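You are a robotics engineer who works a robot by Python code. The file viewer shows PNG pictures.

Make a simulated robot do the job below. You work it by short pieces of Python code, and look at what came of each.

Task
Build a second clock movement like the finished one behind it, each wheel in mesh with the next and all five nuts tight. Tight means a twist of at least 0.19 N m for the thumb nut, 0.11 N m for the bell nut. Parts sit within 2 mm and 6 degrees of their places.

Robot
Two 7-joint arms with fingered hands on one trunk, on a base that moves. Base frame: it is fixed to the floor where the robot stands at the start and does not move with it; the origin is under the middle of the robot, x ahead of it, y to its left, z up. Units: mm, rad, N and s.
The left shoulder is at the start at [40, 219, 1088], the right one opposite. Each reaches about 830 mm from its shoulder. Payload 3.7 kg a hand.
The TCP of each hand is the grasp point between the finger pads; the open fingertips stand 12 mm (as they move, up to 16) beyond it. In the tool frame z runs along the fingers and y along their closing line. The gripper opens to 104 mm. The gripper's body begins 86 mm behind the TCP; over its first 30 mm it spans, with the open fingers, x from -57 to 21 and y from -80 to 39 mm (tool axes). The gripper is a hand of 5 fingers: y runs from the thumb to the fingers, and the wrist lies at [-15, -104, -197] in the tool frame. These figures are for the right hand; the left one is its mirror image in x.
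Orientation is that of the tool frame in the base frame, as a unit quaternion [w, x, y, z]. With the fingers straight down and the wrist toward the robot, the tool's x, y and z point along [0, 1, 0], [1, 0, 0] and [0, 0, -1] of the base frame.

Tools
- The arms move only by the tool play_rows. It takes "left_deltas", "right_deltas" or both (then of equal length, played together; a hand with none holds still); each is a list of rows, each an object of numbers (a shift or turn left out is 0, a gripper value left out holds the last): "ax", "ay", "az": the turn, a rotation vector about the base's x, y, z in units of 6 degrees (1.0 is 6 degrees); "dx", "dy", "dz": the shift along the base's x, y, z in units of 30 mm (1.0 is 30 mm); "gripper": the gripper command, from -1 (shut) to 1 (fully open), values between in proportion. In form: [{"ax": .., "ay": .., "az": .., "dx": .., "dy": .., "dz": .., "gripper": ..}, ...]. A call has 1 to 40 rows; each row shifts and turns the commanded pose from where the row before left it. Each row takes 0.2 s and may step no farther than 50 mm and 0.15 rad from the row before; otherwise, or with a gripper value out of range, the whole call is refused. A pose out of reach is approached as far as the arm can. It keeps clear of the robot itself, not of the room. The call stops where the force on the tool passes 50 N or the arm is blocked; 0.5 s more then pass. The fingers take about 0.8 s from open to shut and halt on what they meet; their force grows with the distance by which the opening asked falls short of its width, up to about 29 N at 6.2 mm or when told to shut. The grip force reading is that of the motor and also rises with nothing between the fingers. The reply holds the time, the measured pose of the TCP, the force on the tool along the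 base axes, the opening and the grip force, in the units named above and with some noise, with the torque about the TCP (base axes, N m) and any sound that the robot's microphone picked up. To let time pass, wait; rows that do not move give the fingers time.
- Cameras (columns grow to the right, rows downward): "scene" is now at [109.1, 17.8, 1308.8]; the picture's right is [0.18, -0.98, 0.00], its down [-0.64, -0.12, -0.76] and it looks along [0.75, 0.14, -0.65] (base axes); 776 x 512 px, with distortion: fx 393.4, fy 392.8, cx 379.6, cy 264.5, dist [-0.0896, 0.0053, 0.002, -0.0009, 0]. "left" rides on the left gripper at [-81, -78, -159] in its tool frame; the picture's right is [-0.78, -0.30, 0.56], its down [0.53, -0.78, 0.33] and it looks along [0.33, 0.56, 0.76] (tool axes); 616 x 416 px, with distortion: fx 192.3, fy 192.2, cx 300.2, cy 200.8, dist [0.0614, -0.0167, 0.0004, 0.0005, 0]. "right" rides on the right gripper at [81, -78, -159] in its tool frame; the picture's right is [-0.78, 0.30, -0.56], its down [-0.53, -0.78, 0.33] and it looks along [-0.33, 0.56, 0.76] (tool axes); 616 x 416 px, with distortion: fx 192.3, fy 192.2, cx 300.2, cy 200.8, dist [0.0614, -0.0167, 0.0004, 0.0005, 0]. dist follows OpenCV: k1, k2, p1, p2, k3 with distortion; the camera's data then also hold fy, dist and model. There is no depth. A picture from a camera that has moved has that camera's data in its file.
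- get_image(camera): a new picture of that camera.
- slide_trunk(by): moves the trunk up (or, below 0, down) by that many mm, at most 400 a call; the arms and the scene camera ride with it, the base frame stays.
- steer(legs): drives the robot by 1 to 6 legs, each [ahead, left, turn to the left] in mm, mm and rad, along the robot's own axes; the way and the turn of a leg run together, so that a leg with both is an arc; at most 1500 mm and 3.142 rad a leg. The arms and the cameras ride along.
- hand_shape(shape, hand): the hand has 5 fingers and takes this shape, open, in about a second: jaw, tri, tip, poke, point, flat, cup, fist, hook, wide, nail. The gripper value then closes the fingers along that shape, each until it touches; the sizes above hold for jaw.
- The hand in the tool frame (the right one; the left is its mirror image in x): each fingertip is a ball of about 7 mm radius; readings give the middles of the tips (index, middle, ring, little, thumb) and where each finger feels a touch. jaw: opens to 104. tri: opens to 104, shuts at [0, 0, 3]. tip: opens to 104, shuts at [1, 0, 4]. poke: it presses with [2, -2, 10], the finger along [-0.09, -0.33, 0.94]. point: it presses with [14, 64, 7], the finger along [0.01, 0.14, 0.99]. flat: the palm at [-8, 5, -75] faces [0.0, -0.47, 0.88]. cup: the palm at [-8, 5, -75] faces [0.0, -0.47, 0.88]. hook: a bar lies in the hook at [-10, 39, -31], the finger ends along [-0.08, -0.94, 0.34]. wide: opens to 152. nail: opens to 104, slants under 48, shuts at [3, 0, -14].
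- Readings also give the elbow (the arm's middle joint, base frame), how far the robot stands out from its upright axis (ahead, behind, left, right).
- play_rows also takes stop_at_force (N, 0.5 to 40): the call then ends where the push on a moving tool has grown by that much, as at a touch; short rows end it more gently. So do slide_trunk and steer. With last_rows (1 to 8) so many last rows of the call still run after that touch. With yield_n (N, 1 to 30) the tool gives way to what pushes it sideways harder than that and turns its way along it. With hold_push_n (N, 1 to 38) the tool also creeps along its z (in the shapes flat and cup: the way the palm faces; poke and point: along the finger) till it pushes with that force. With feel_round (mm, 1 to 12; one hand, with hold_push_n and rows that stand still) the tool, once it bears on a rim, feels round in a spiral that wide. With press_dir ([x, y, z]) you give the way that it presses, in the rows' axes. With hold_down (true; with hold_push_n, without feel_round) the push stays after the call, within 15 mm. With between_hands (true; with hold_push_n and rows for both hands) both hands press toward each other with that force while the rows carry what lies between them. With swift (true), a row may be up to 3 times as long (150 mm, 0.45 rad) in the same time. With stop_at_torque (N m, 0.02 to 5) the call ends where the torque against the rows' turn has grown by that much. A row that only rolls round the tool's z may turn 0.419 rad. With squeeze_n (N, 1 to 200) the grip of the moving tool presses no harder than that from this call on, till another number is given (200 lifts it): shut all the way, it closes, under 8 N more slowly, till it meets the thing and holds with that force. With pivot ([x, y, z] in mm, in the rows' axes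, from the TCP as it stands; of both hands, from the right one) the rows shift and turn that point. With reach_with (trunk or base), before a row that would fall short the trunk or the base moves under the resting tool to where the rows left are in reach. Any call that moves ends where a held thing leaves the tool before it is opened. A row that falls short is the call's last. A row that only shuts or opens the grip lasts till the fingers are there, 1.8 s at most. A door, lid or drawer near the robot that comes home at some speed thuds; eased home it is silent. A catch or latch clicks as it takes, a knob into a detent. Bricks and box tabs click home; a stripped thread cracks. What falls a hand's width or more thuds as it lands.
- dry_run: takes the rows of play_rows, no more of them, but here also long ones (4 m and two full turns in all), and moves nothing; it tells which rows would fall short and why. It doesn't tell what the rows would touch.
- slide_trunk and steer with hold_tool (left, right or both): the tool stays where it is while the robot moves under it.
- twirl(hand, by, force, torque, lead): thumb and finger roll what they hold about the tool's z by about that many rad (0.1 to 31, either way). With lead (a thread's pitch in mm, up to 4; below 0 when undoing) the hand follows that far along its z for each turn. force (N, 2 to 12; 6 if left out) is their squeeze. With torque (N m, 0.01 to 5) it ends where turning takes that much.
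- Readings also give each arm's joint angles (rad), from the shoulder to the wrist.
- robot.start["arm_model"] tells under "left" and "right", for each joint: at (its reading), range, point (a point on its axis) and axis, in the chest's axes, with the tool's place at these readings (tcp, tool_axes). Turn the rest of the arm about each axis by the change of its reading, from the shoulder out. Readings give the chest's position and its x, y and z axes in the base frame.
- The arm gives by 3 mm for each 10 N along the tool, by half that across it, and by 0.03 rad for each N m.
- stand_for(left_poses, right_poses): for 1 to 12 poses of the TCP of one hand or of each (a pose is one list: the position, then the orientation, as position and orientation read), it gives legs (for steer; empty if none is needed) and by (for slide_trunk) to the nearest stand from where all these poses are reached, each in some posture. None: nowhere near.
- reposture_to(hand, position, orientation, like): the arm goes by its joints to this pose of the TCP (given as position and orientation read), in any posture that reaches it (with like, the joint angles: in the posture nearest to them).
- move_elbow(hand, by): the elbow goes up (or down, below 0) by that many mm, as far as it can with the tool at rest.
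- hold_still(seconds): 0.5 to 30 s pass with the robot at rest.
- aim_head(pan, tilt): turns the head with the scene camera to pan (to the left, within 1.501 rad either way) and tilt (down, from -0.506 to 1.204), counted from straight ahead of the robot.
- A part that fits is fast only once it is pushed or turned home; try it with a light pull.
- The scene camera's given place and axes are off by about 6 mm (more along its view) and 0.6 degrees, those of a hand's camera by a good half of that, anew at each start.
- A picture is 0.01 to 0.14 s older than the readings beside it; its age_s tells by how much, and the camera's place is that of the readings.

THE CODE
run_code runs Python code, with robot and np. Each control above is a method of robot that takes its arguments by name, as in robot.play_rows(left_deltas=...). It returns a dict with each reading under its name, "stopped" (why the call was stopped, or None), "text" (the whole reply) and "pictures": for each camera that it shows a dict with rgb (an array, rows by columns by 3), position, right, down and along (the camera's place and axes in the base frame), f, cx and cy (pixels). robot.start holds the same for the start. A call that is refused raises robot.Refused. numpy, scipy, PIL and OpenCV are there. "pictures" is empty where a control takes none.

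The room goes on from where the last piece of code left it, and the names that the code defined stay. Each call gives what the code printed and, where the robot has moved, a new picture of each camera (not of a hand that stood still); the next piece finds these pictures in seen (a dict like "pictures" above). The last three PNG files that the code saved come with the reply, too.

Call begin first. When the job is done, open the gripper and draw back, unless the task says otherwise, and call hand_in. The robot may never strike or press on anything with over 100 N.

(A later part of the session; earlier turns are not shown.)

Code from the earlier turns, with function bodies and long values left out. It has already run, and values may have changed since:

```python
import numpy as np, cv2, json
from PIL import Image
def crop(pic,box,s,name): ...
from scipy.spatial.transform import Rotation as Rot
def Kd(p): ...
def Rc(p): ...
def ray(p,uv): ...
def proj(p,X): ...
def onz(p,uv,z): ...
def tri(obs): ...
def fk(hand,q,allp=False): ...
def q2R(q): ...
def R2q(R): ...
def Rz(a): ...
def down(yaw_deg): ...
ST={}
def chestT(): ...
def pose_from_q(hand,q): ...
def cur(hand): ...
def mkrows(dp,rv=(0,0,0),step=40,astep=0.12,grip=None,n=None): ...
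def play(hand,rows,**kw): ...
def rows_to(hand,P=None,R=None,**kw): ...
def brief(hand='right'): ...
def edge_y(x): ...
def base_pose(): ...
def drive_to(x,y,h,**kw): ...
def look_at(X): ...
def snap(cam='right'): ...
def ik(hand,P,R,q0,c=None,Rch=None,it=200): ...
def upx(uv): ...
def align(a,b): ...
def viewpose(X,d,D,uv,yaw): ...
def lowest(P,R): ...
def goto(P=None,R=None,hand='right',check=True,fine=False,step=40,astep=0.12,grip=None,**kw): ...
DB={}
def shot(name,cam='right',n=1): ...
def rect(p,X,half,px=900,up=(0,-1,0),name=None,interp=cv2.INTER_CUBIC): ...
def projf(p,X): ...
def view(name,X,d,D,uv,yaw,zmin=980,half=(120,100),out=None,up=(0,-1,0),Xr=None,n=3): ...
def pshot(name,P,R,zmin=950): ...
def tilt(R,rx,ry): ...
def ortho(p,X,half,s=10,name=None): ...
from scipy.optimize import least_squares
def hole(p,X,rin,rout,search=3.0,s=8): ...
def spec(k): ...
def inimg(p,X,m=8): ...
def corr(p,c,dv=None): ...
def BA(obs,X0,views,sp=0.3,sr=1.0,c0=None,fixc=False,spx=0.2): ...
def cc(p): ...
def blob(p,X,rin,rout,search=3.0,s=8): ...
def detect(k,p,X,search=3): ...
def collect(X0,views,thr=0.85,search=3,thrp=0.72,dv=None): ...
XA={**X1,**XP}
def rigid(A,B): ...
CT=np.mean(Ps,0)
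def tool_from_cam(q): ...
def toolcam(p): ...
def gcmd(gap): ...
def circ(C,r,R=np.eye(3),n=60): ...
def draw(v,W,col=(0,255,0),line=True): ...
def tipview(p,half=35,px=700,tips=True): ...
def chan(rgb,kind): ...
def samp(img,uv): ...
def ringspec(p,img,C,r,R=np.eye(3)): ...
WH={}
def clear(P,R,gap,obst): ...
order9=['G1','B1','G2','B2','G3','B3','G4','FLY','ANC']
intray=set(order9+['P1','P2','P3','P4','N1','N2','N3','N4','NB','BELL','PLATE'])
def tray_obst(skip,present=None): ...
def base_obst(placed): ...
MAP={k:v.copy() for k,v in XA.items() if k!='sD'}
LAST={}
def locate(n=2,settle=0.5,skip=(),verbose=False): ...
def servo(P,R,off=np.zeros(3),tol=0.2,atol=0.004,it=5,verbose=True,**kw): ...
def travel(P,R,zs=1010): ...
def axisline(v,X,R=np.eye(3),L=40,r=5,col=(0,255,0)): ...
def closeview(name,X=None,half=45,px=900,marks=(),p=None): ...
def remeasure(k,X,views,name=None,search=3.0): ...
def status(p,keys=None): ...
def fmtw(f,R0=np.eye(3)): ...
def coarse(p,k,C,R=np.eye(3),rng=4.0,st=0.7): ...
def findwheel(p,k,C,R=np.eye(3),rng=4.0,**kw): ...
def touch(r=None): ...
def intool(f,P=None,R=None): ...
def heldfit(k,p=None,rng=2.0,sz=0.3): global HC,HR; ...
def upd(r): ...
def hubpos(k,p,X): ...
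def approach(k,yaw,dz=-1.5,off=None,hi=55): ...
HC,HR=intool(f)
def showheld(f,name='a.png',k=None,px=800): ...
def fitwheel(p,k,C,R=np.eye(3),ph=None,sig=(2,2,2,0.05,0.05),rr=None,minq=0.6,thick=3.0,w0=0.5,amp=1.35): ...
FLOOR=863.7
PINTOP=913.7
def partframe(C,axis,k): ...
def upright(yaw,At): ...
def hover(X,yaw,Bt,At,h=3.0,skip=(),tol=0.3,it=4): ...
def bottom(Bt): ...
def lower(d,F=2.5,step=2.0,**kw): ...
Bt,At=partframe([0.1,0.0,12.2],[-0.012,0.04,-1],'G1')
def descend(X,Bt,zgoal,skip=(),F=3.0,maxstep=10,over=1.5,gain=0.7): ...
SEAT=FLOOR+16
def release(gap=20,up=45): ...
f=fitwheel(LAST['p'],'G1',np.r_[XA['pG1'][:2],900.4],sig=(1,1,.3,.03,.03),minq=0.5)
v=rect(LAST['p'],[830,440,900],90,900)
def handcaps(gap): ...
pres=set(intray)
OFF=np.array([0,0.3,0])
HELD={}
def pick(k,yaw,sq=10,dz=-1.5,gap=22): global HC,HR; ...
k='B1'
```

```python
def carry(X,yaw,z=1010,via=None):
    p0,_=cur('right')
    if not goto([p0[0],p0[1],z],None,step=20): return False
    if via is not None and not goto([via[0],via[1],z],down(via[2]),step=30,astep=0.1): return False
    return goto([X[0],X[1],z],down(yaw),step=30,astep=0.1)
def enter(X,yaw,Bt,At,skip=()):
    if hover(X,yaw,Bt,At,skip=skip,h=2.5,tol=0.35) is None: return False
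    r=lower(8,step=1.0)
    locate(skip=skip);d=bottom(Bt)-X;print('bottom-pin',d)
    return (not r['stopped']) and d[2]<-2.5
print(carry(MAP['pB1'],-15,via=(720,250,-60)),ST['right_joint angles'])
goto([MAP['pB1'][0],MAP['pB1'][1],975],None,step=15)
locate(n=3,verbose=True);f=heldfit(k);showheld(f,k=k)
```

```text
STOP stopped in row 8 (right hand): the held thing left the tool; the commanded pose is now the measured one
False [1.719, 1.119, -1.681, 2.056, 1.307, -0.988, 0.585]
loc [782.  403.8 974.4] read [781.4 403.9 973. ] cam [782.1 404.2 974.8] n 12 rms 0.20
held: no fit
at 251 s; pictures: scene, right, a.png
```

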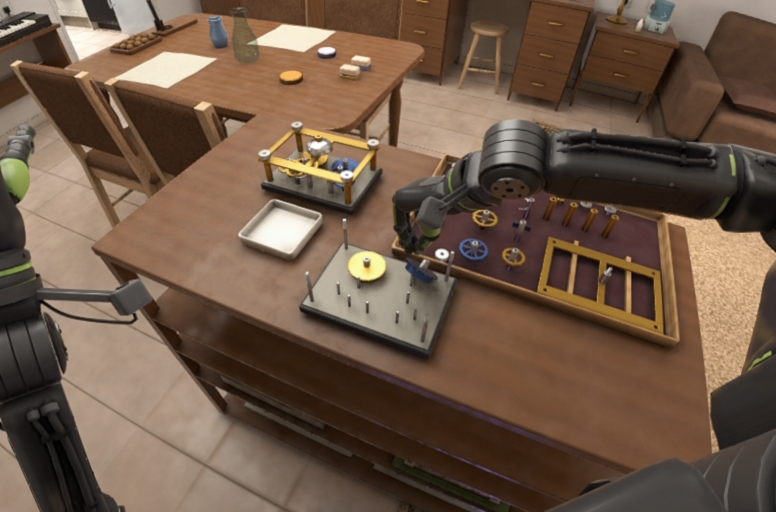

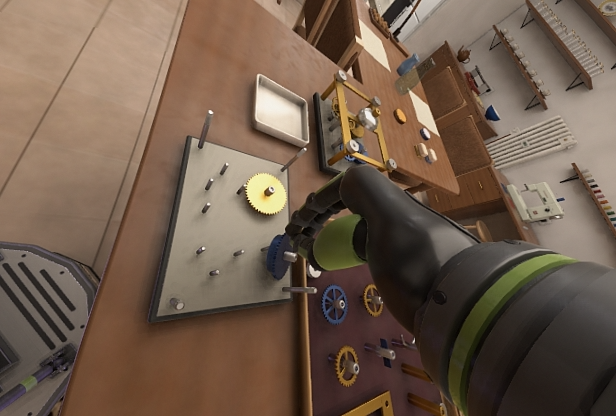

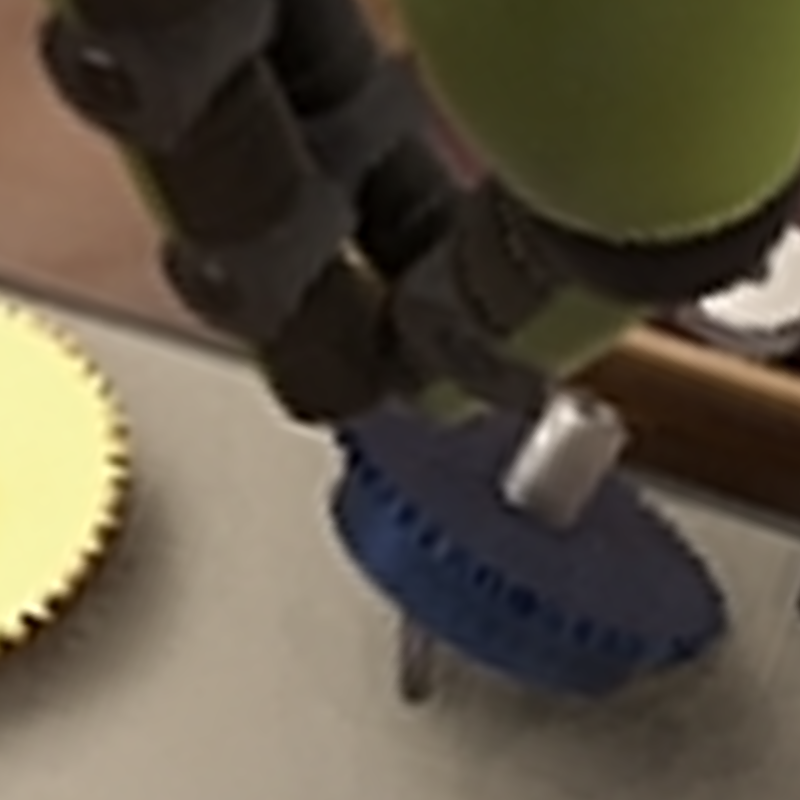

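```python
MAP.pop('pB1',None)
play('right',mkrows([0,0,30],grip=gcmd(22)))
vs=[]
for P,yaw in (([760,330,1000],-30),([700,340,1000],-70),([760,330,1000],-85),([820,300,1000],-10)):
    if goto(P,down(yaw)): locate(verbose=True,n=3);vs.append(LAST['p'])
status(vs[1])
ims=[rect(p,[778,392,900],55,600,up=(0,-1,0.01))['rgb'] for p in vs]
rv=[rect(p,[778,392,900],55,600,up=(0,-1,0.01)) for p in vs]
Image.fromarray(np.vstack([np.hstack(ims[:2]),np.hstack(ims[2:4])])).save('a.png')
```

```text
loc [ 763.1  329.7 1000.4] read [761.8 330.2 999.8] cam [ 763.5  329.1 1001.1] n 13 rms 0.22
loc [ 699.1  340.2 1000.4] read [698.5 341.1 999.3] cam [ 699.   340.4 1000.4] n 11 rms 0.19
loc [ 759.8  329.7 1000.4] read [760.2 329.7 998.7] cam [ 759.1  329.5 1000.4] n 10 rms 0.19
loc [ 820.5  299.9 1001. ] read [ 819.5  298.5 1002. ] cam [ 821.7  297.6 1000.5] n 9 rms 0.18
B2:0.93/0.0 BELL:0.96/0.3 FLY:0.74/0.2 G3:0.87/0.2 G4:0.74/0.6 H3:0.95/0.1 N2:0.98/0.1 pG2:0.86/0.0 pANC:0.91/0.1 pB2:0.91/0.1 pB3:0.92/0.1 pFLY:0.91/0.3 sA:0.95/0.1 sC:0.74/0.2
at 261 s; pictures: scene, right, a.png
```

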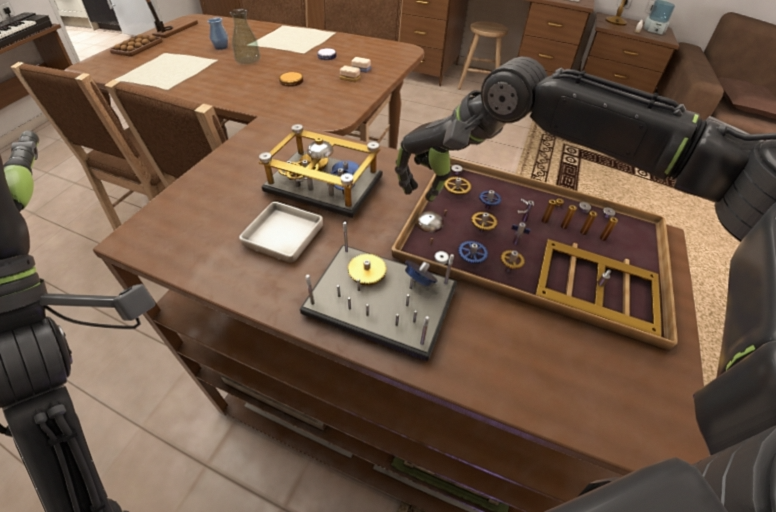

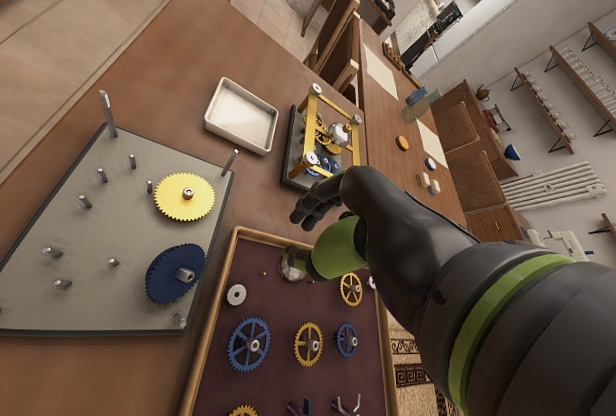

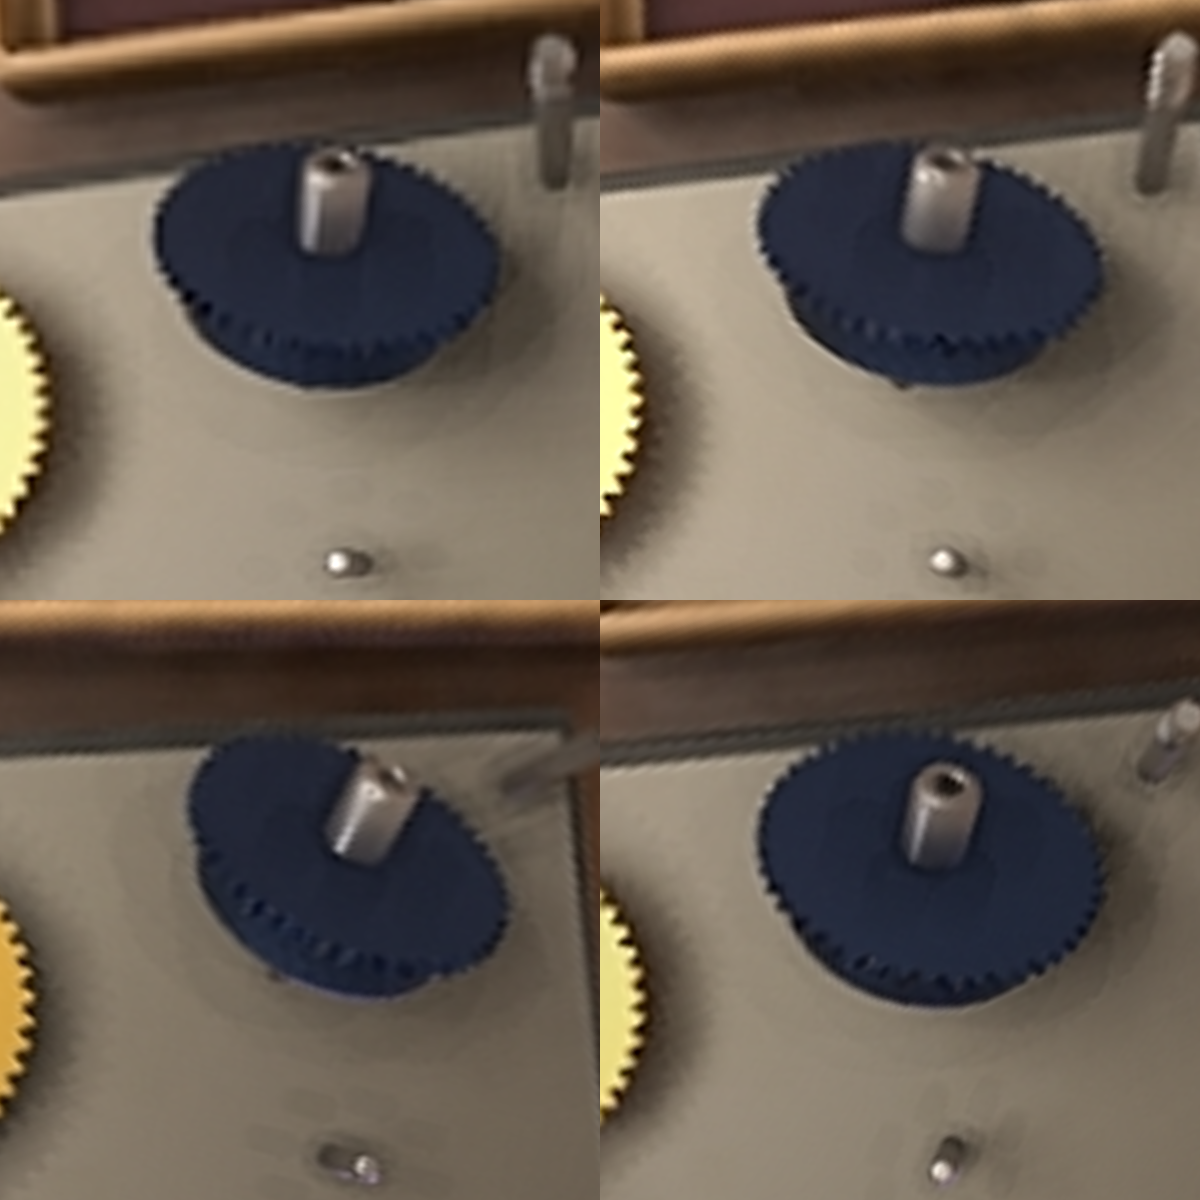

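```python
Ht,e=tri(list(zip(rv,[(338,164),(348,162),(390,176),(350,183)])));print(Ht,e)
rim=[[(153,235),(175,180),(250,143),(430,180),(480,222),(499,265),(470,315),(400,347),(330,350),(240,335),(185,290)],
     [(158,222),(185,168),(260,142),(440,188),(490,235),(505,270),(470,320),(400,343),(330,342),(240,325),(180,275)],
     [(188,205),(210,155),(270,135),(440,212),(490,260),(510,310),(490,355),(430,375),(350,365),(270,320),(210,262)],
     [(158,240),(185,180),(260,137),(340,132),(420,160),(485,220),(505,280),(480,340),(410,378),(330,384),(240,355),(180,300)]]
def axR(a,b): return Rot.from_rotvec([a,b,0]).as_matrix()
def fr(x):
    R=axR(x[3],x[4]);C=x[:3]-14*R[:,2];out=[]
    for v,pts,hp in zip(rv,rim,[(338,164),(348,162),(390,176),(350,183)]):
        for uv in pts:
            o,d=ray(v,uv);W=o+d*((C-o)@R[:,2])/(d@R[:,2]);out.append(np.linalg.norm(W-C)-30.6)
        out+=list((projf(v,x[:3])[0]-hp)/5.5*2)
    return np.array(out)
s_=least_squares(fr,np.r_[Ht,0.7,-0.2],loss='soft_l1');x=s_.x;RB=axR(x[3],x[4]);HB=x[:3]
print(HB,RB[:,2].round(3).tolist(),np.degrees(np.arccos(RB[2,2])),np.abs(s_.fun).mean())
ims=[]
for p in vs:
    v=rect(p,[778,392,900],55,600,up=(0,-1,0.01));draw(v,circ(HB,5,RB));draw(v,circ(HB-14*RB[:,2],30.6,RB));draw(v,circ(HB-14*RB[:,2],5,RB));draw(v,circ(HB-30*RB[:,2],27,RB),(255,0,0));ims.append(v['rgb'])
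Image.fromarray(np.vstack([np.hstack(ims[:2]),np.hstack(ims[2:4])])).save('a.png')
```

```text
[767.4 372.9 923. ] [0.2, 0.1, 0.2, 0.1]
[767.7 374.1 922.7] [-0.244, -0.65, 0.72] 43.94021944274451 0.8238259203616046
at 261 s; pictures: a.png
```

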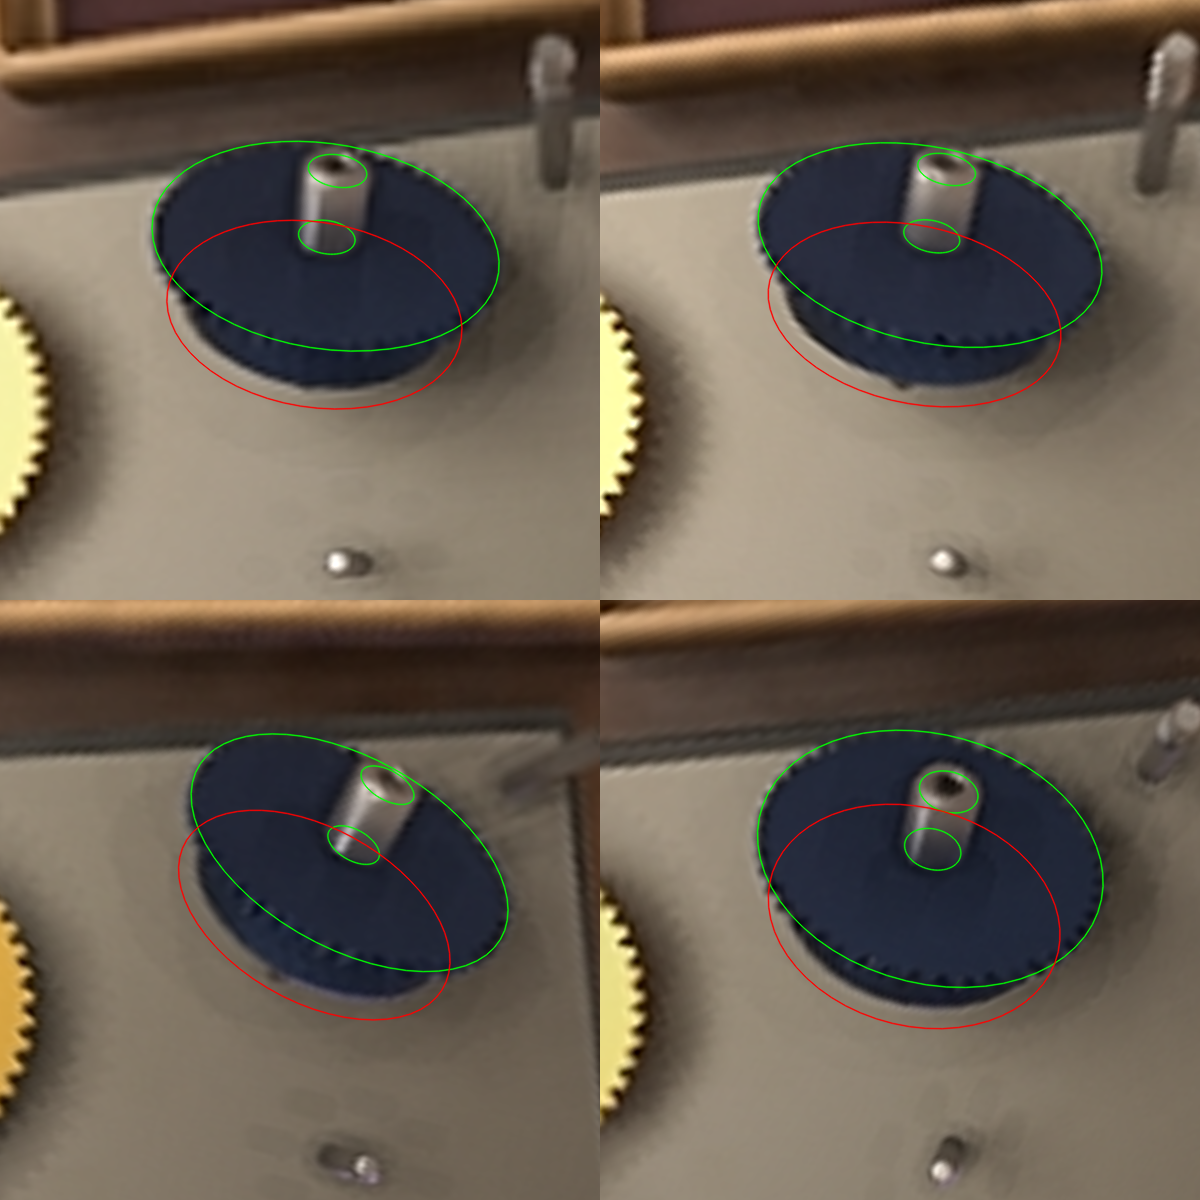

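```python
def fr(x):
    R=axR(x[3],x[4]);C=x[:3]-x[5]*R[:,2];out=[]
    for v,pts,hp in zip(rv,rim,[(338,164),(348,162),(390,176),(350,183)]):
        for uv in pts:
            o,d=ray(v,uv);W=o+d*((C-o)@R[:,2])/(d@R[:,2]);out.append(np.linalg.norm(W-C)-30.6)
        out+=list((projf(v,x[:3])[0]-hp)/5.5*3)
    return np.array(out)
s_=least_squares(fr,np.r_[x,14],loss='soft_l1');x=s_.x;RB=axR(x[3],x[4]);HB=x[:3];AX=RB[:,2]
print(HB,AX.round(3).tolist(),x[5],np.abs(s_.fun).mean())
ob={**base_obst(['G1']),**tray_obst('B1')}
for kk in order9[2:]: ob['p'+kk]=(*XA['p'+kk][:2],914,2.3)
ob['rim']=(767,335,882,5)
for yaw in range(-180,181,15):
    R=align(np.array([0,0,1.]),AX)@down(yaw);P=HB-AX*2.5
    cl=min(clear(P+AX*d,R,22,ob) for d in (0,10,25))
    q,e=ik('right',P,R,ST['right_joint angles'])
    print(yaw,round(cl[0],1),cl[1],round(e,3),q,'cam',P+R@CT,'wrist',P+R@[-15,-104,-197])
```

```text
[767.5 372.9 923.2] [-0.239, -0.645, 0.726] 16.058231466614036 0.5925322726393049
-180 -8.8 sC 0.001 [ 1.5  0.5 -1.8  0.8  2.1 -2.   2.5] cam [ 816.   196.  1007.7] wrist [ 820.1  249.6 1099. ]
-165 -8.9 sC 0.001 [ 1.5  0.6 -1.7  1.   1.9 -1.9  2.4] cam [ 832.2  212.8 1027.9] wrist [ 810.6  270.4 1114.2]
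-150 -9.0 sC 0.0 [ 1.5  0.7 -1.7  1.2  1.9 -1.8  2.2] cam [ 841.3  233.3 1049.1] wrist [ 794.9  289.5 1126.1]
-135 -8.3 sC 0.001 [ 1.5  0.8 -1.7  1.4  1.8 -1.6  2.1] cam [ 842.6  256.2 1069.8] wrist [ 774.2  305.8 1133.7]
-120 -5.7 sC 0.0 [ 1.6  0.8 -1.7  1.5  1.7 -1.5  1.9] cam [ 836.2  279.8 1088.7] wrist [ 749.9  318.1 1136.6]
-105 -2.6 sC 0.0 [ 1.6  0.9 -1.7  1.6  1.7 -1.3  1.7] cam [ 822.4  302.5 1104.3] wrist [ 723.6  325.7 1134.6]
-90 2.4 sC 0.001 [ 1.5  1.  -1.7  1.7  1.6 -1.1  1.5] cam [ 802.2  322.9 1115.7] wrist [ 697.1  327.9 1127.8]
-75 7.9 sC 0.0 [ 1.5  1.1 -1.7  1.7  1.6 -1.   1.3] cam [ 777.   339.4 1122.1] wrist [ 672.2  324.6 1116.7]
-60 1.8 sC 0.0 [ 1.4  1.1 -1.7  1.7  1.7 -0.8  0.9] cam [ 748.4  351.1 1123.1] wrist [ 650.7  316.1 1102.1]
-45 -6.3 sC 0.0 [ 1.3  1.2 -1.6  1.7  1.9 -0.7  0.5] cam [ 718.5  357.1 1118.5] wrist [ 633.9  302.9 1084.8]
-30 -11.6 sC 0.0 [ 1.2  1.2 -1.5  1.6  2.2 -0.7  0. ] cam [ 689.2  356.9 1108.7] wrist [ 623.1  285.9 1066.2]
-15 -10.9 sC 0.0 [ 1.1  1.1 -1.4  1.5  2.4 -0.8 -0.4] cam [ 662.6  350.7 1094.4] wrist [ 618.9  266.3 1047.4]
0 -9.1 sC 0.0 [ 1.1  1.1 -1.3  1.4  2.6 -1.  -0.8] cam [ 640.5  338.7 1076.5] wrist [ 621.7  245.5 1029.8]
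15 -3.9 sC 0.0 [ 1.   1.  -1.3  1.2  2.7 -1.2 -1.1] cam [ 624.3  321.9 1056.2] wrist [ 631.2  224.7 1014.6]
30 2.2 sC 0.001 [ 1.   0.9 -1.3  1.   2.7 -1.4 -1.3] cam [ 615.3  301.4 1035. ] wrist [ 646.9  205.6 1002.7]
45 9.0 sC 0.0 [ 1.1  0.7 -1.2  0.8  2.7 -1.6 -1.6] cam [ 613.9  278.6 1014.3] wrist [667.6 189.3 995.1]
60 16.0 sC 0.0 [ 1.1  0.6 -1.2  0.6  2.6 -1.9 -1.8] cam [620.3 255.  995.5] wrist [691.9 177.  992.2]
75 14.5 sC 0.205 [ 1.2  0.4 -1.7  0.1  2.8 -2.  -2.2] cam [634.1 232.2 979.8] wrist [718.2 169.4 994.2]
90 7.2 sC 0.218 [ 1.3  0.3 -1.8  0.1  2.8 -2.  -2.5] cam [654.3 211.9 968.4] wrist [ 744.7  167.2 1001. ]
105 -0.4 sC 0.319 [ 1.3  0.3 -1.9  0.1  2.8 -2.  -2.8] cam [679.5 195.3 962. ] wrist [ 769.6  170.5 1012.1]
120 -7.9 sC 0.352 [ 1.3  0.2 -1.9  0.1  2.7 -2.  -3. ] cam [708.1 183.6 961.1] wrist [ 791.1  179.  1026.7]
135 -9.2 sC 0.42 [ 1.3  0.2 -1.7  0.1  2.4 -2.  -3. ] cam [738.  177.7 965.7] wrist [ 807.9  192.2 1044. ]
150 -9.0 sC 0.733 [ 1.4  0.3 -1.6  0.2  2.1 -2.  -3. ] cam [767.3 177.8 975.5] wrist [ 818.7  209.2 1062.6]
165 -9.3 sC 0.715 [ 1.3  0.4 -1.4  0.5  1.9 -2.  -3. ] cam [793.9 184.1 989.8] wrist [ 822.9  228.8 1081.4]
180 -8.8 sC 0.001 [ 1.5  0.5 -1.8  0.8  2.1 -2.   2.5] cam [ 816.   196.  1007.7] wrist [ 820.1  249.6 1099. ]
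at 261 s; pictures: none, as the robot has not moved
```

```python
Rg=align(np.array([0,0,1.]),AX)@down(-76);Tg=HB-Rg@OFF
print(goto([750,310,1010],down(-70)),goto(Tg+AX*70+[0,0,25],Rg),goto(Tg+AX*35,Rg,step=15),ST['right_elbow'])
servo(Tg+AX*20,Rg,tol=0.5,it=2,atol=0.01)
r=play('right',mkrows(Tg+AX*6-LAST['P'],step=4),stop_at_force=3);print(brief())
locate(verbose=True)
v=rect(LAST['p'],HB,50,900,up=tuple(AX));draw(v,circ(HB,5.7,RB));draw(v,circ(HB-15.5*AX,30.6,RB));Image.fromarray(v['rgb']).save('a.png')
print(LAST['R'].T@(HB-LAST['P']))
```

```text
True True True [373.5, 374.0, 1175.3]
  err [3.67, 6.93, -10.18] [0.8, -0.8, -2.8] n 14 rms 0.18
  err [-0.9, -0.23, 0.69] [-0.9, 5.6, -0.8] n 8 rms 0.13
  err [0.13, 0.64, -1.45] [-3.1, 4.8, -1.6] n 8 rms 0.14
t=270.3 right p=[763.4 368.9 925.4] yaw=-66.9 z=(0.242,0.646,-0.724) F=[0.4, 0.6, -0.1] T=[0.01, 0.02, 0.0] gap=21.3 gf=0.0 stop=None
loc [765.4 371.4 925.9] read [763.6 368.8 925.3] cam [765.3 368.6 925.5] n 6 rms 0.13
[1.  1.  3.4]
at 271 s; pictures: scene, right, a.png
```

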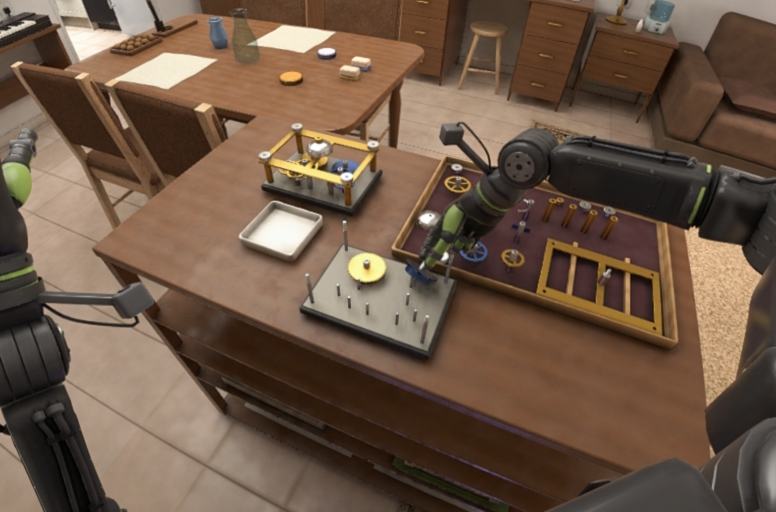

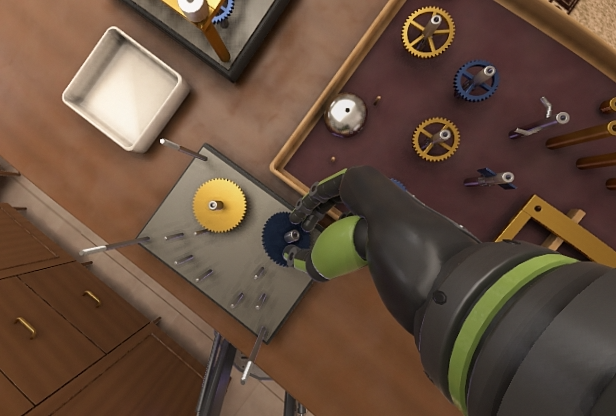

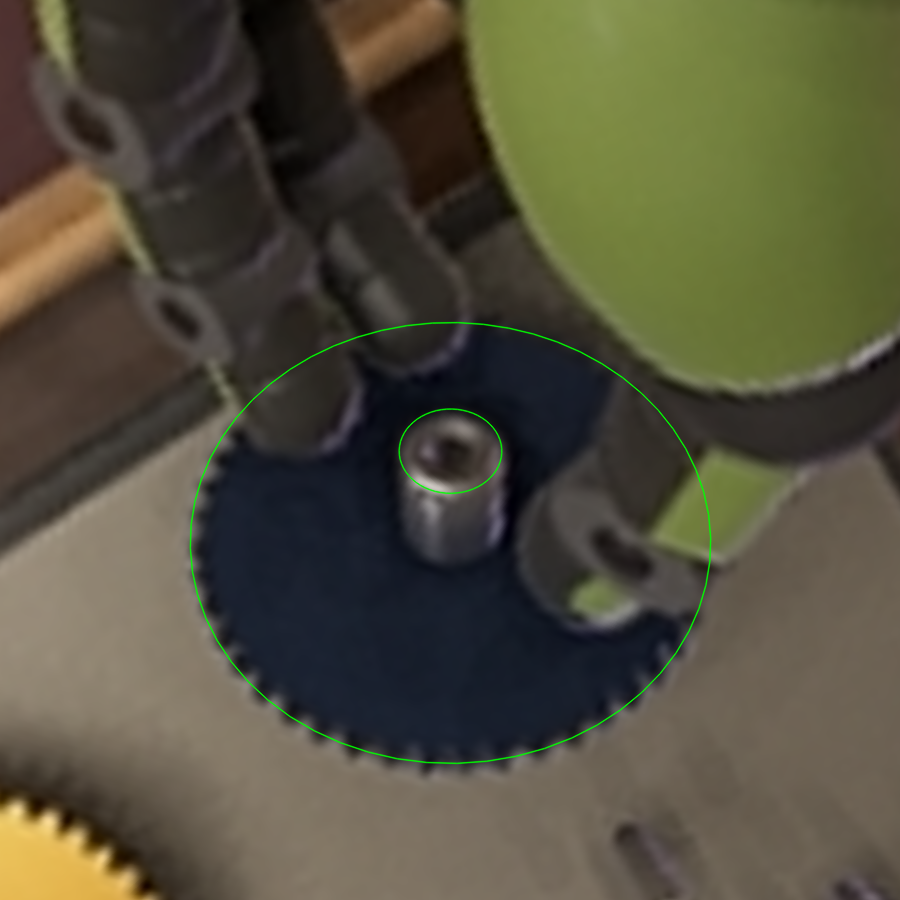

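```python
d=LAST['R']@(LAST['R'].T@(HB-LAST['P'])-np.array([0,0.3,-3.2]))
r=play('right',mkrows(d,step=2),stop_at_force=2.5);print(brief(),touch())
locate(verbose=True);print(LAST['R'].T@(HB-LAST['P']),touch())
v=rect(LAST['p'],HB,50,900,up=tuple(AX));draw(v,circ(HB,5.7,RB));draw(v,circ(HB-15.5*AX,30.6,RB));Image.fromarray(v['rgb']).save('a.png')
```

```text
t=272.0 right p=[767.1 372.5 919.9] yaw=-66.9 z=(0.242,0.646,-0.724) F=[-0.3, 0.2, 0.5] T=[-0.01, 0.0, -0.04] gap=21.3 gf=0.0 stop=None None
loc [769.4 374.  920.9] read [767.1 372.5 919.9] cam [767.6 371.6 920.5] n 7 rms 0.12
[-1.  -1.1 -2.8] None
at 272 s; pictures: scene, right, a.png
```

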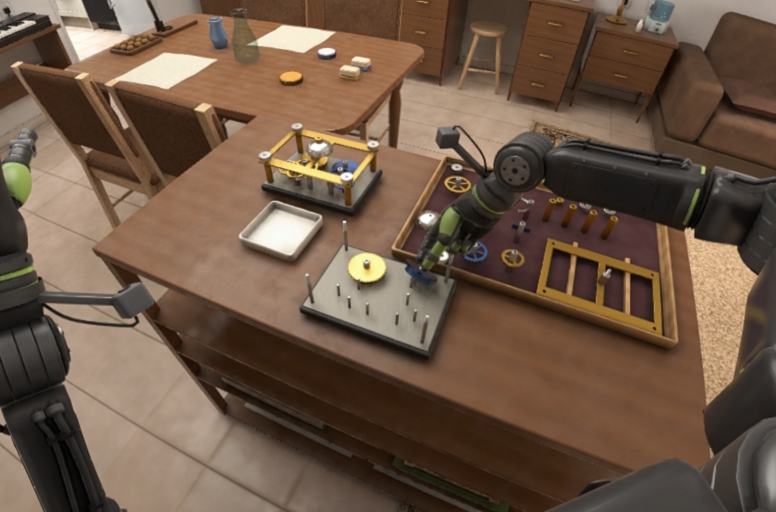

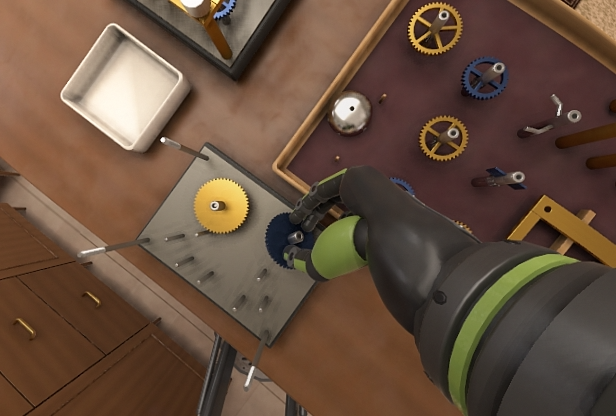

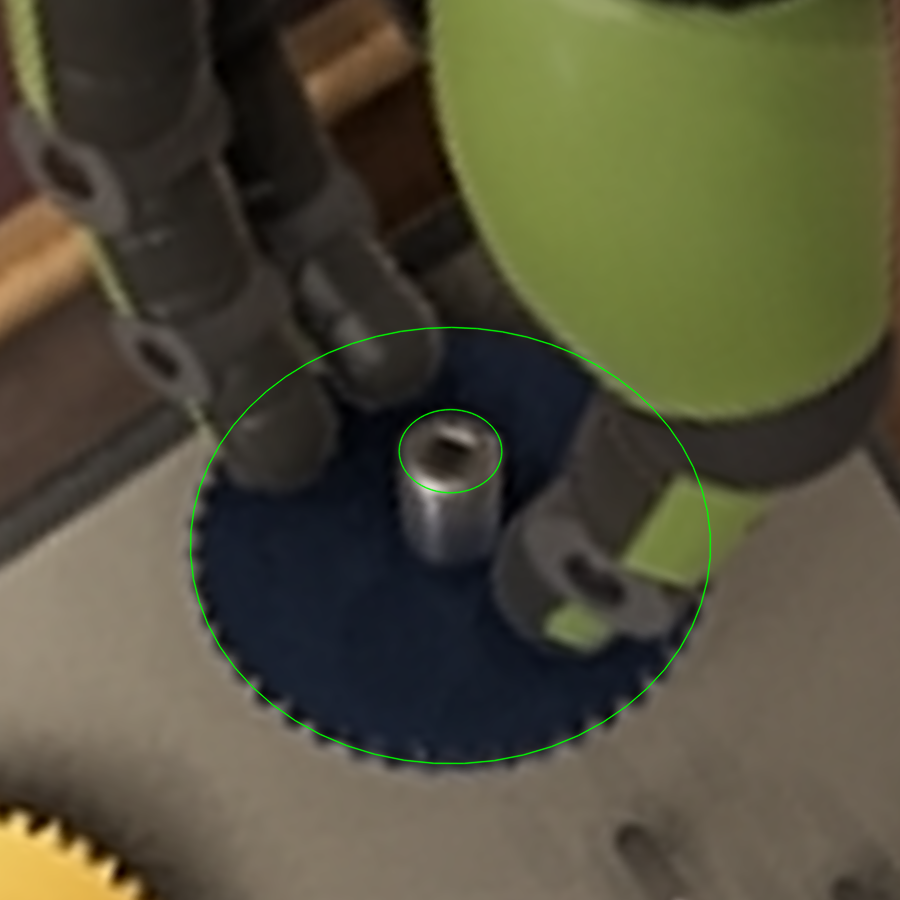

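```python
d=LAST['R']@(LAST['R'].T@(HB-LAST['P'])-np.array([0.2,0.3,-3.4]))*0.8
r=play('right',mkrows(d,step=2));locate();print(LAST['R'].T@(HB-LAST['P']),touch())
r=play('right',mkrows([0,0,0],grip=-1),squeeze_n=10)
for i in range(3):
    upd(robot.hold_still(seconds=0.7));print(ST['right_finger_gap'],ST['right_finger_force'],touch(),ST['right_fingertips'][:2],ST['right_fingertips'][4],ST['right_ft_force'])
tc=touch()
if tc and sum(t is not None for t in tc)==3:
    r=play('right',mkrows([0,0,6],step=2));print(brief(),touch())
locate()
HC=np.array([0,0,11.5]);HR=np.diag([1.,-1,-1]);f=heldfit(k,sz=1);showheld(f,k=k)
```

```text
[-0.1  0.  -2.6] None
4.0 6.7 [[3.2, 3.9, 3.6], [-6.7, 5.5, 4.1], None, None, [-0.9, -3.7, 3.0]] [[8.8, 6.3, 4.0], [-10.0, 9.3, 4.2]] [0.4, -10.2, 3.3] [0.0, 0.7, 0.5]
4.2 7.4 [[4.5, 4.3, 3.9], [-5.0, 4.4, 4.1], None, None, [-0.6, -4.2, 3.5]] [[8.8, 6.3, 4.0], [-8.2, 8.2, 4.0]] [0.4, -10.2, 3.3] [-0.4, 0.1, -0.2]
4.2 6.9 [[3.7, 4.5, 3.5], [-4.0, 4.6, 2.9], None, None, [-1.4, -4.1, 3.4]] [[8.8, 6.3, 4.0], [-8.2, 8.2, 4.0]] [0.4, -10.2, 3.3] [0.0, 0.0, -0.4]
t=278.8 right p=[768.1 374.3 927.4] yaw=-66.9 z=(0.242,0.646,-0.724) F=[-0.1, -0.4, -1.2] T=[0.02, 0.02, -0.02] gap=4.2 gf=9.8 stop=None [[4.3, 4.1, 3.5], [-5.6, 6.2, 4.3], None, None, [-0.7, -3.6, 1.7]]
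held C [0.03, -0.1, 11.35] axis(deg) [-3.44, 0.24] ph 5.56 n 9 touch [[4.6, 4.3, 3.9], [-5.7, 6.4, 4.6], None, None, [-0.4, -3.7, 1.9]]
at 279 s; pictures: scene, right, a.png
```

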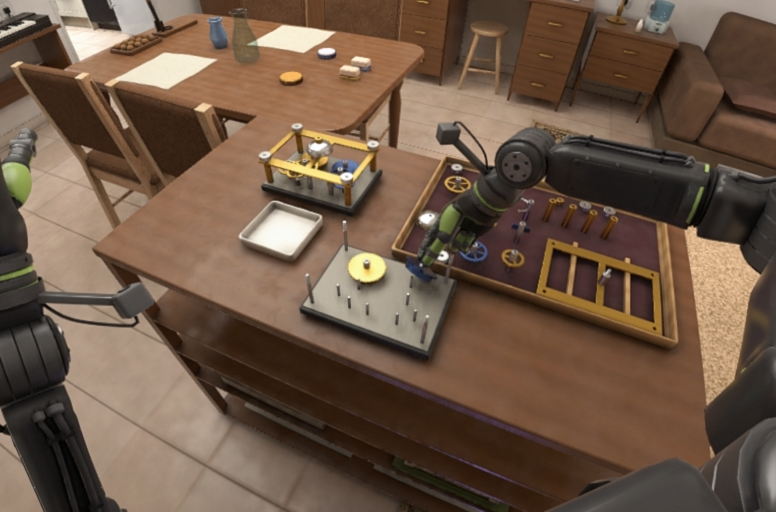

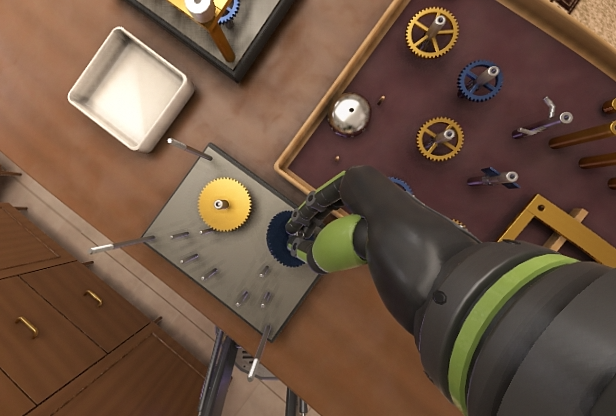

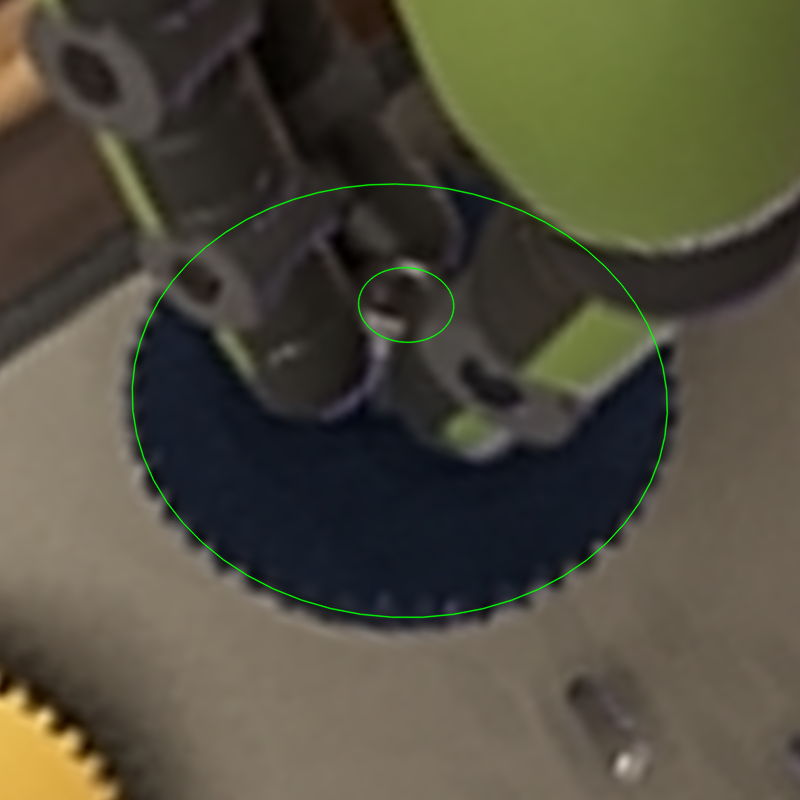

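```python
r=play('right',mkrows([3,0,18],step=4));print(brief(),touch())
ok=not r['stopped'] and goto([780,392,962],down(-70),step=6,astep=0.05);print(ok,brief(),touch())
if ok:
    ok=goto([779,404,960],down(-25),step=6,astep=0.06);print(ok,brief(),touch())
    locate(n=3,verbose=True);f=heldfit(k,sz=1);showheld(f,k=k)
```

```text
t=281.2 right p=[770.6 373.  946.9] yaw=-66.9 z=(0.242,0.646,-0.724) F=[0.2, 0.4, -2.5] T=[-0.03, 0.0, 0.01] gap=4.3 gf=10.2 stop=None [[4.1, 4.5, 3.6], [-6.3, 6.6, 3.2], None, None, [-1.7, -3.3, 2.2]]
True t=284.7 right p=[779.1 392.5 959.9] yaw=-70.0 z=(0.000,0.000,-1.000) F=[-0.4, 0.4, -1.3] T=[-0.01, 0.01, 0.01] gap=4.5 gf=9.9 stop=None [[4.3, 2.8, 4.1], [-5.9, 4.9, 4.1], None, None, [-1.3, -4.1, 2.2]]
True t=287.9 right p=[781.1 402.3 960.1] yaw=-25.2 z=(0.002,-0.006,-1.000) F=[-0.3, -0.4, -1.5] T=[-0.02, 0.0, 0.01] gap=3.6 gf=10.0 stop=None [[2.7, 3.3, 2.8], [-6.2, 5.5, 4.0], None, None, [-1.7, -4.2, 3.2]]
loc [781.8 403.1 959.9] read [781.3 402.6 960.3] cam [782.6 402.4 960.3] n 11 rms 0.22
held C [-1.38, 0.58, 11.48] axis(deg) [-0.4, 0.14] ph 1.74 n 7 touch [[2.7, 2.9, 3.1], [-5.6, 6.5, 4.3], None, None, [-2.5, -4.7, 3.0]]
at 288 s; pictures: scene, right, a.png
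```

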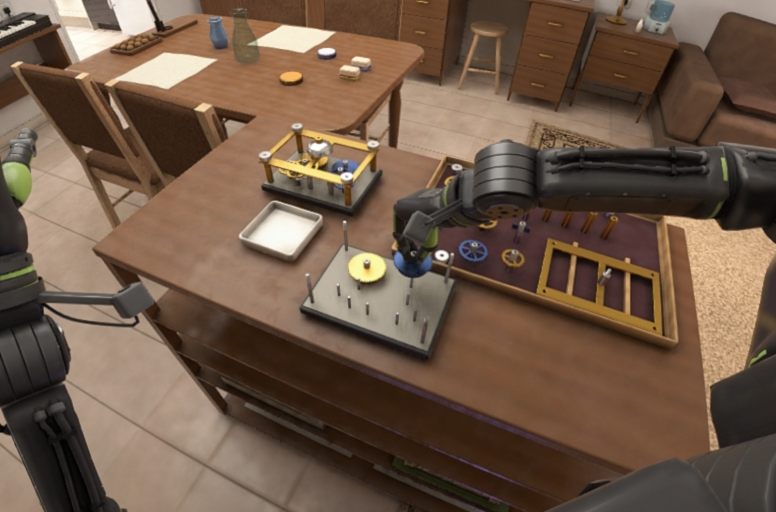

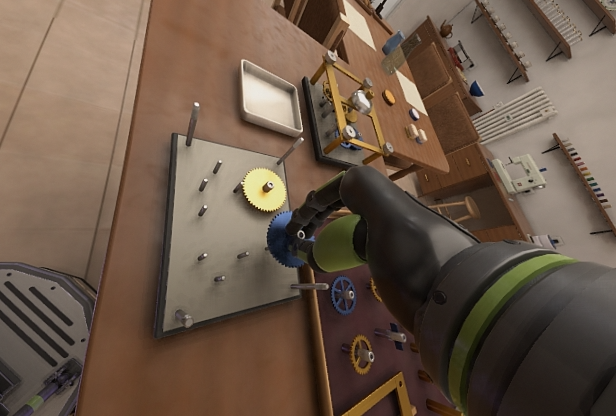

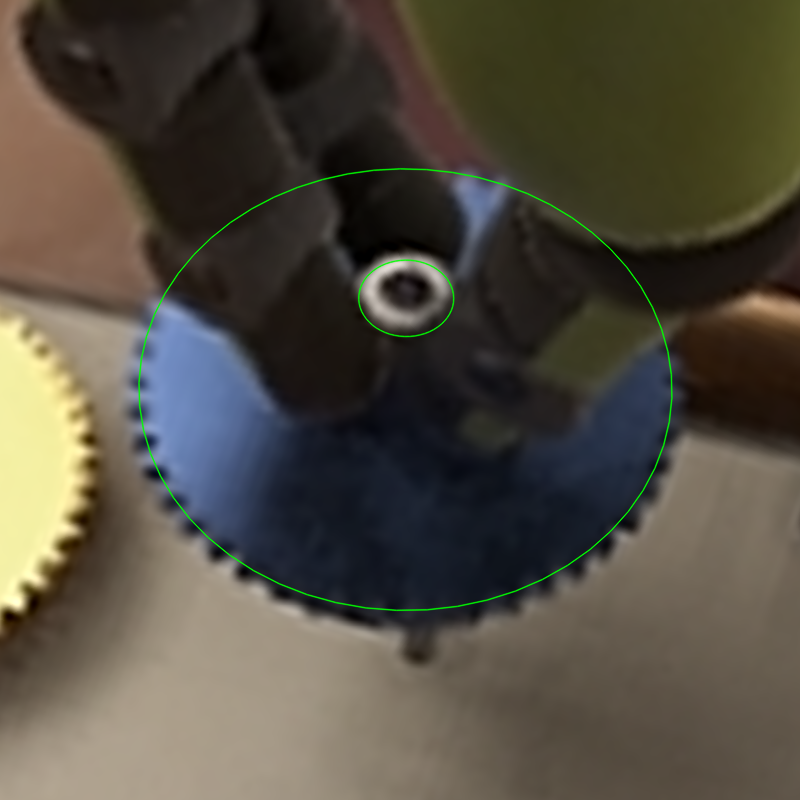

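```python
def heldtop(z,p=None,xy=(0,0)):
    """centre of the hub's top ring in the tool frame, on the plane z"""
    p=toolcam(LAST['p'] if p is None else p)
    uv,sc_,W=hole(p,np.array([xy[0],xy[1],z]),2.5,4.2,search=3)
    return W,sc_
W,sc_=heldtop(f['C'][2]-14.7);print('top',W,sc_)
HC,HR=f['C'],f['R']
Bt,At=partframe(f['C'],[-0.005,0.01,-1],'B1');print(Bt)
Xp=XA['pB1'].copy();Xp[2]=PINTOP
ok=enter(Xp,-25,Bt,At);print(ok,touch())
if ok: r=descend(Xp,Bt,SEAT)
f=heldfit(k,sz=1);showheld(f,k=k)
```

```text
top [-1.9  0.9 -3.2] 0.8826773166656494
[-1.3  0.4 32. ]
  err [-0.71, -0.6, -3.81] [-5.7, 4.8, -6.0] n 12 rms 0.25
  err [0.05, 0.18, -0.18] [-6.3, 3.3, -5.4] n 10 rms 0.23
lower 8.2 t=293.1 right p=[778.3 405.3 940.7] yaw=-24.7 z=(0.011,-0.002,-1.000) F=[-0.9, 0.0, -0.6] T=[-0.05, 0.01, 0.0] gap=4.3 gf=9.6 stop=None
bottom-pin [-0.2 -1.1 -5. ]
True [[3.1, 4.2, 2.8], [-6.3, 6.4, 4.0], None, None, [-0.8, -4.5, 2.6]]
  b-goal [-0.14, -0.2, 19.08] F [0.2, 0.5, -1.5] gap 5.3 None
  b-goal [-0.26, 0.27, 9.69] F [-1.5, 0.4, -0.4] gap 4.7 None
  b-goal [-0.51, 0.24, 0.15] F [1.1, 1.1, -0.3] gap 4.8 None
  b-goal [-0.78, -0.01, 0.28] F [0.1, 2.3, -0.7] gap 4.8 stopped in row 1 (right hand): the force on the tool changed
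held C [-1.21, 1.12, 11.44] axis(deg) [-0.1, 0.3] ph 1.77 n 5 touch [[3.9, 3.1, 3.9], [-5.9, 6.4, 5.3], None, None, [-2.0, -3.1, 2.0]]
at 301 s; pictures: scene, right, a.png
```

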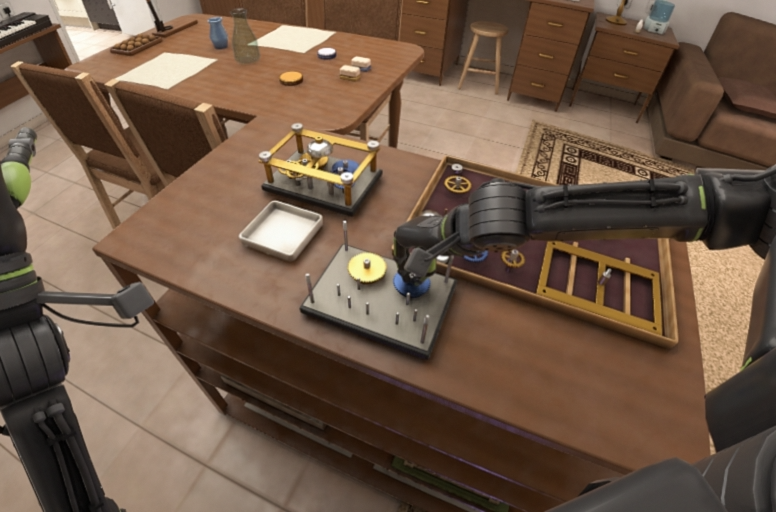

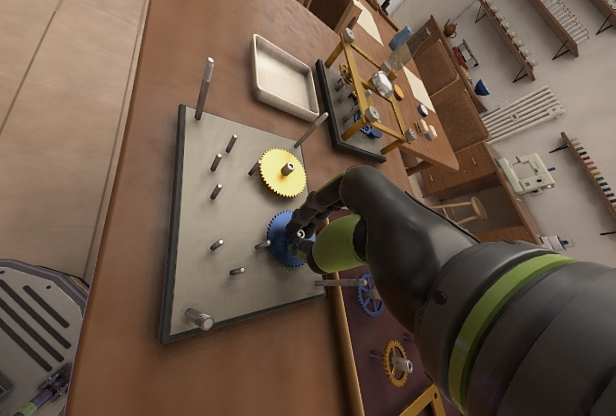

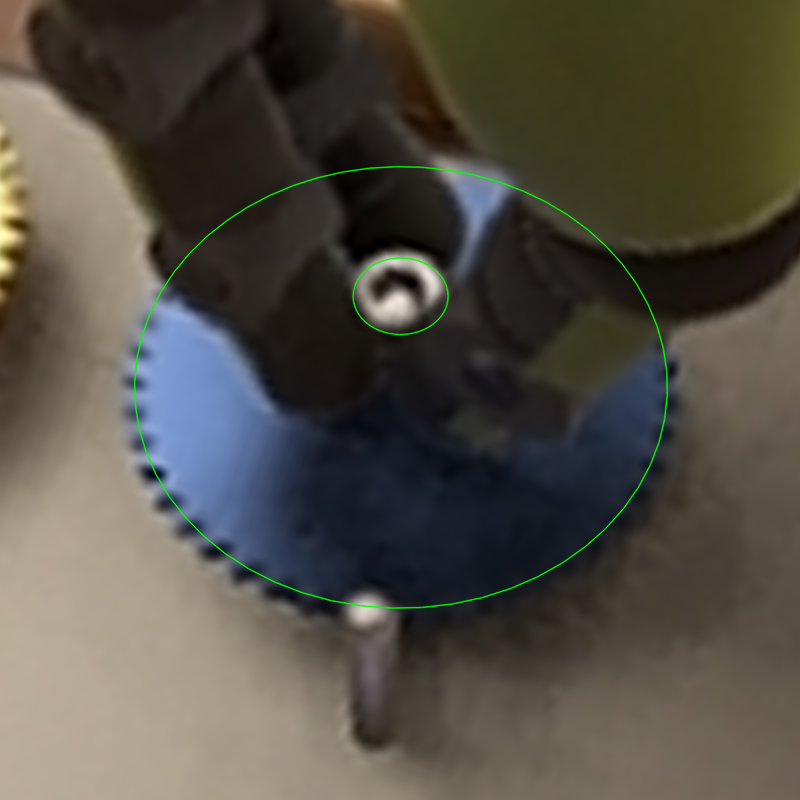

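```python
print(release())
PH={}
def checkbase(keys,P=(800,350,1000),yaw=-65,name='a.png',minq=0.5):
    if P is not None:
        goto([cur('right')[0][0],cur('right')[0][1],P[2]]);goto(P,down(yaw))
    locate(verbose=True,n=3);v=rect(LAST['p'],[818,442,905],(110,80),1200)
    for kk in keys:
        X=np.r_[XA['p'+kk][:2],XA[kk][2]+16]
        s_=''
        if kk in WH:
            f=fitwheel(LAST['p'],kk,X-[0,0,14.2],sig=(1,1,.3,.03,.03),minq=minq,thick=2.5)
            if f: PH[kk]=np.degrees(f['ph'])%(360/WH[kk]['N']);s_=f"rim {(f['C']-X+[0,0,14.2]).round(2).tolist()} tilt {np.degrees(f['R'][:2,2]).round(1).tolist()} ph {PH[kk]:.2f} n {f['n']}"
        uv,sc_,W=hole(LAST['p'],X,2.5,4.2);print(kk,s_,'| top',(W-X)[:2].round(2).tolist(),round(sc_,2))
        draw(v,circ(X,5.7))
    Image.fromarray(v['rgb']).save(name)
checkbase(['G1','B1'])
goto([760,230,1000],down(-60));goto([725,60,945],down(-65),step=25)
locate(verbose=True,n=4);status(LAST['p'])
rect(LAST['p'],XA['G2']-[0,0,20],40,900,up=(0,0,1),name='b.png');DB['g2a']=LAST['p']
```

```text
True
loc [ 801.2  350.3 1000.1] read [ 801.4  350.5 1000.2] cam [ 801.   351.1 1000.1] n 10 rms 0.20
G1 rim [-0.01, 0.01, -0.0] tilt [0.1, -0.3] ph 3.68 n 16 | top [0.04, -0.13] 0.69
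B1 rim [-0.01, -0.01, -0.01] tilt [-0.1, 0.1] ph 3.94 n 15 | top [-1.15, -0.8] 0.77
loc [725.7  60.2 946.4] read [725.   58.8 946.6] cam [726.   59.2 946.4] n 11 rms 0.17
ANC:0.97/0.0 B3:0.87/0.2 BELL:0.98/0.0 G2:0.98/0.1 G3:0.81/0.3 N1:0.99/0.2 N3:0.94/0.2 N4:0.94/0.2 NB:0.98/0.3 P1:0.97/0.1 P2:0.94/0.3 P3:0.92/0.2
at 312 s; pictures: scene, right, a.png, b.png
```

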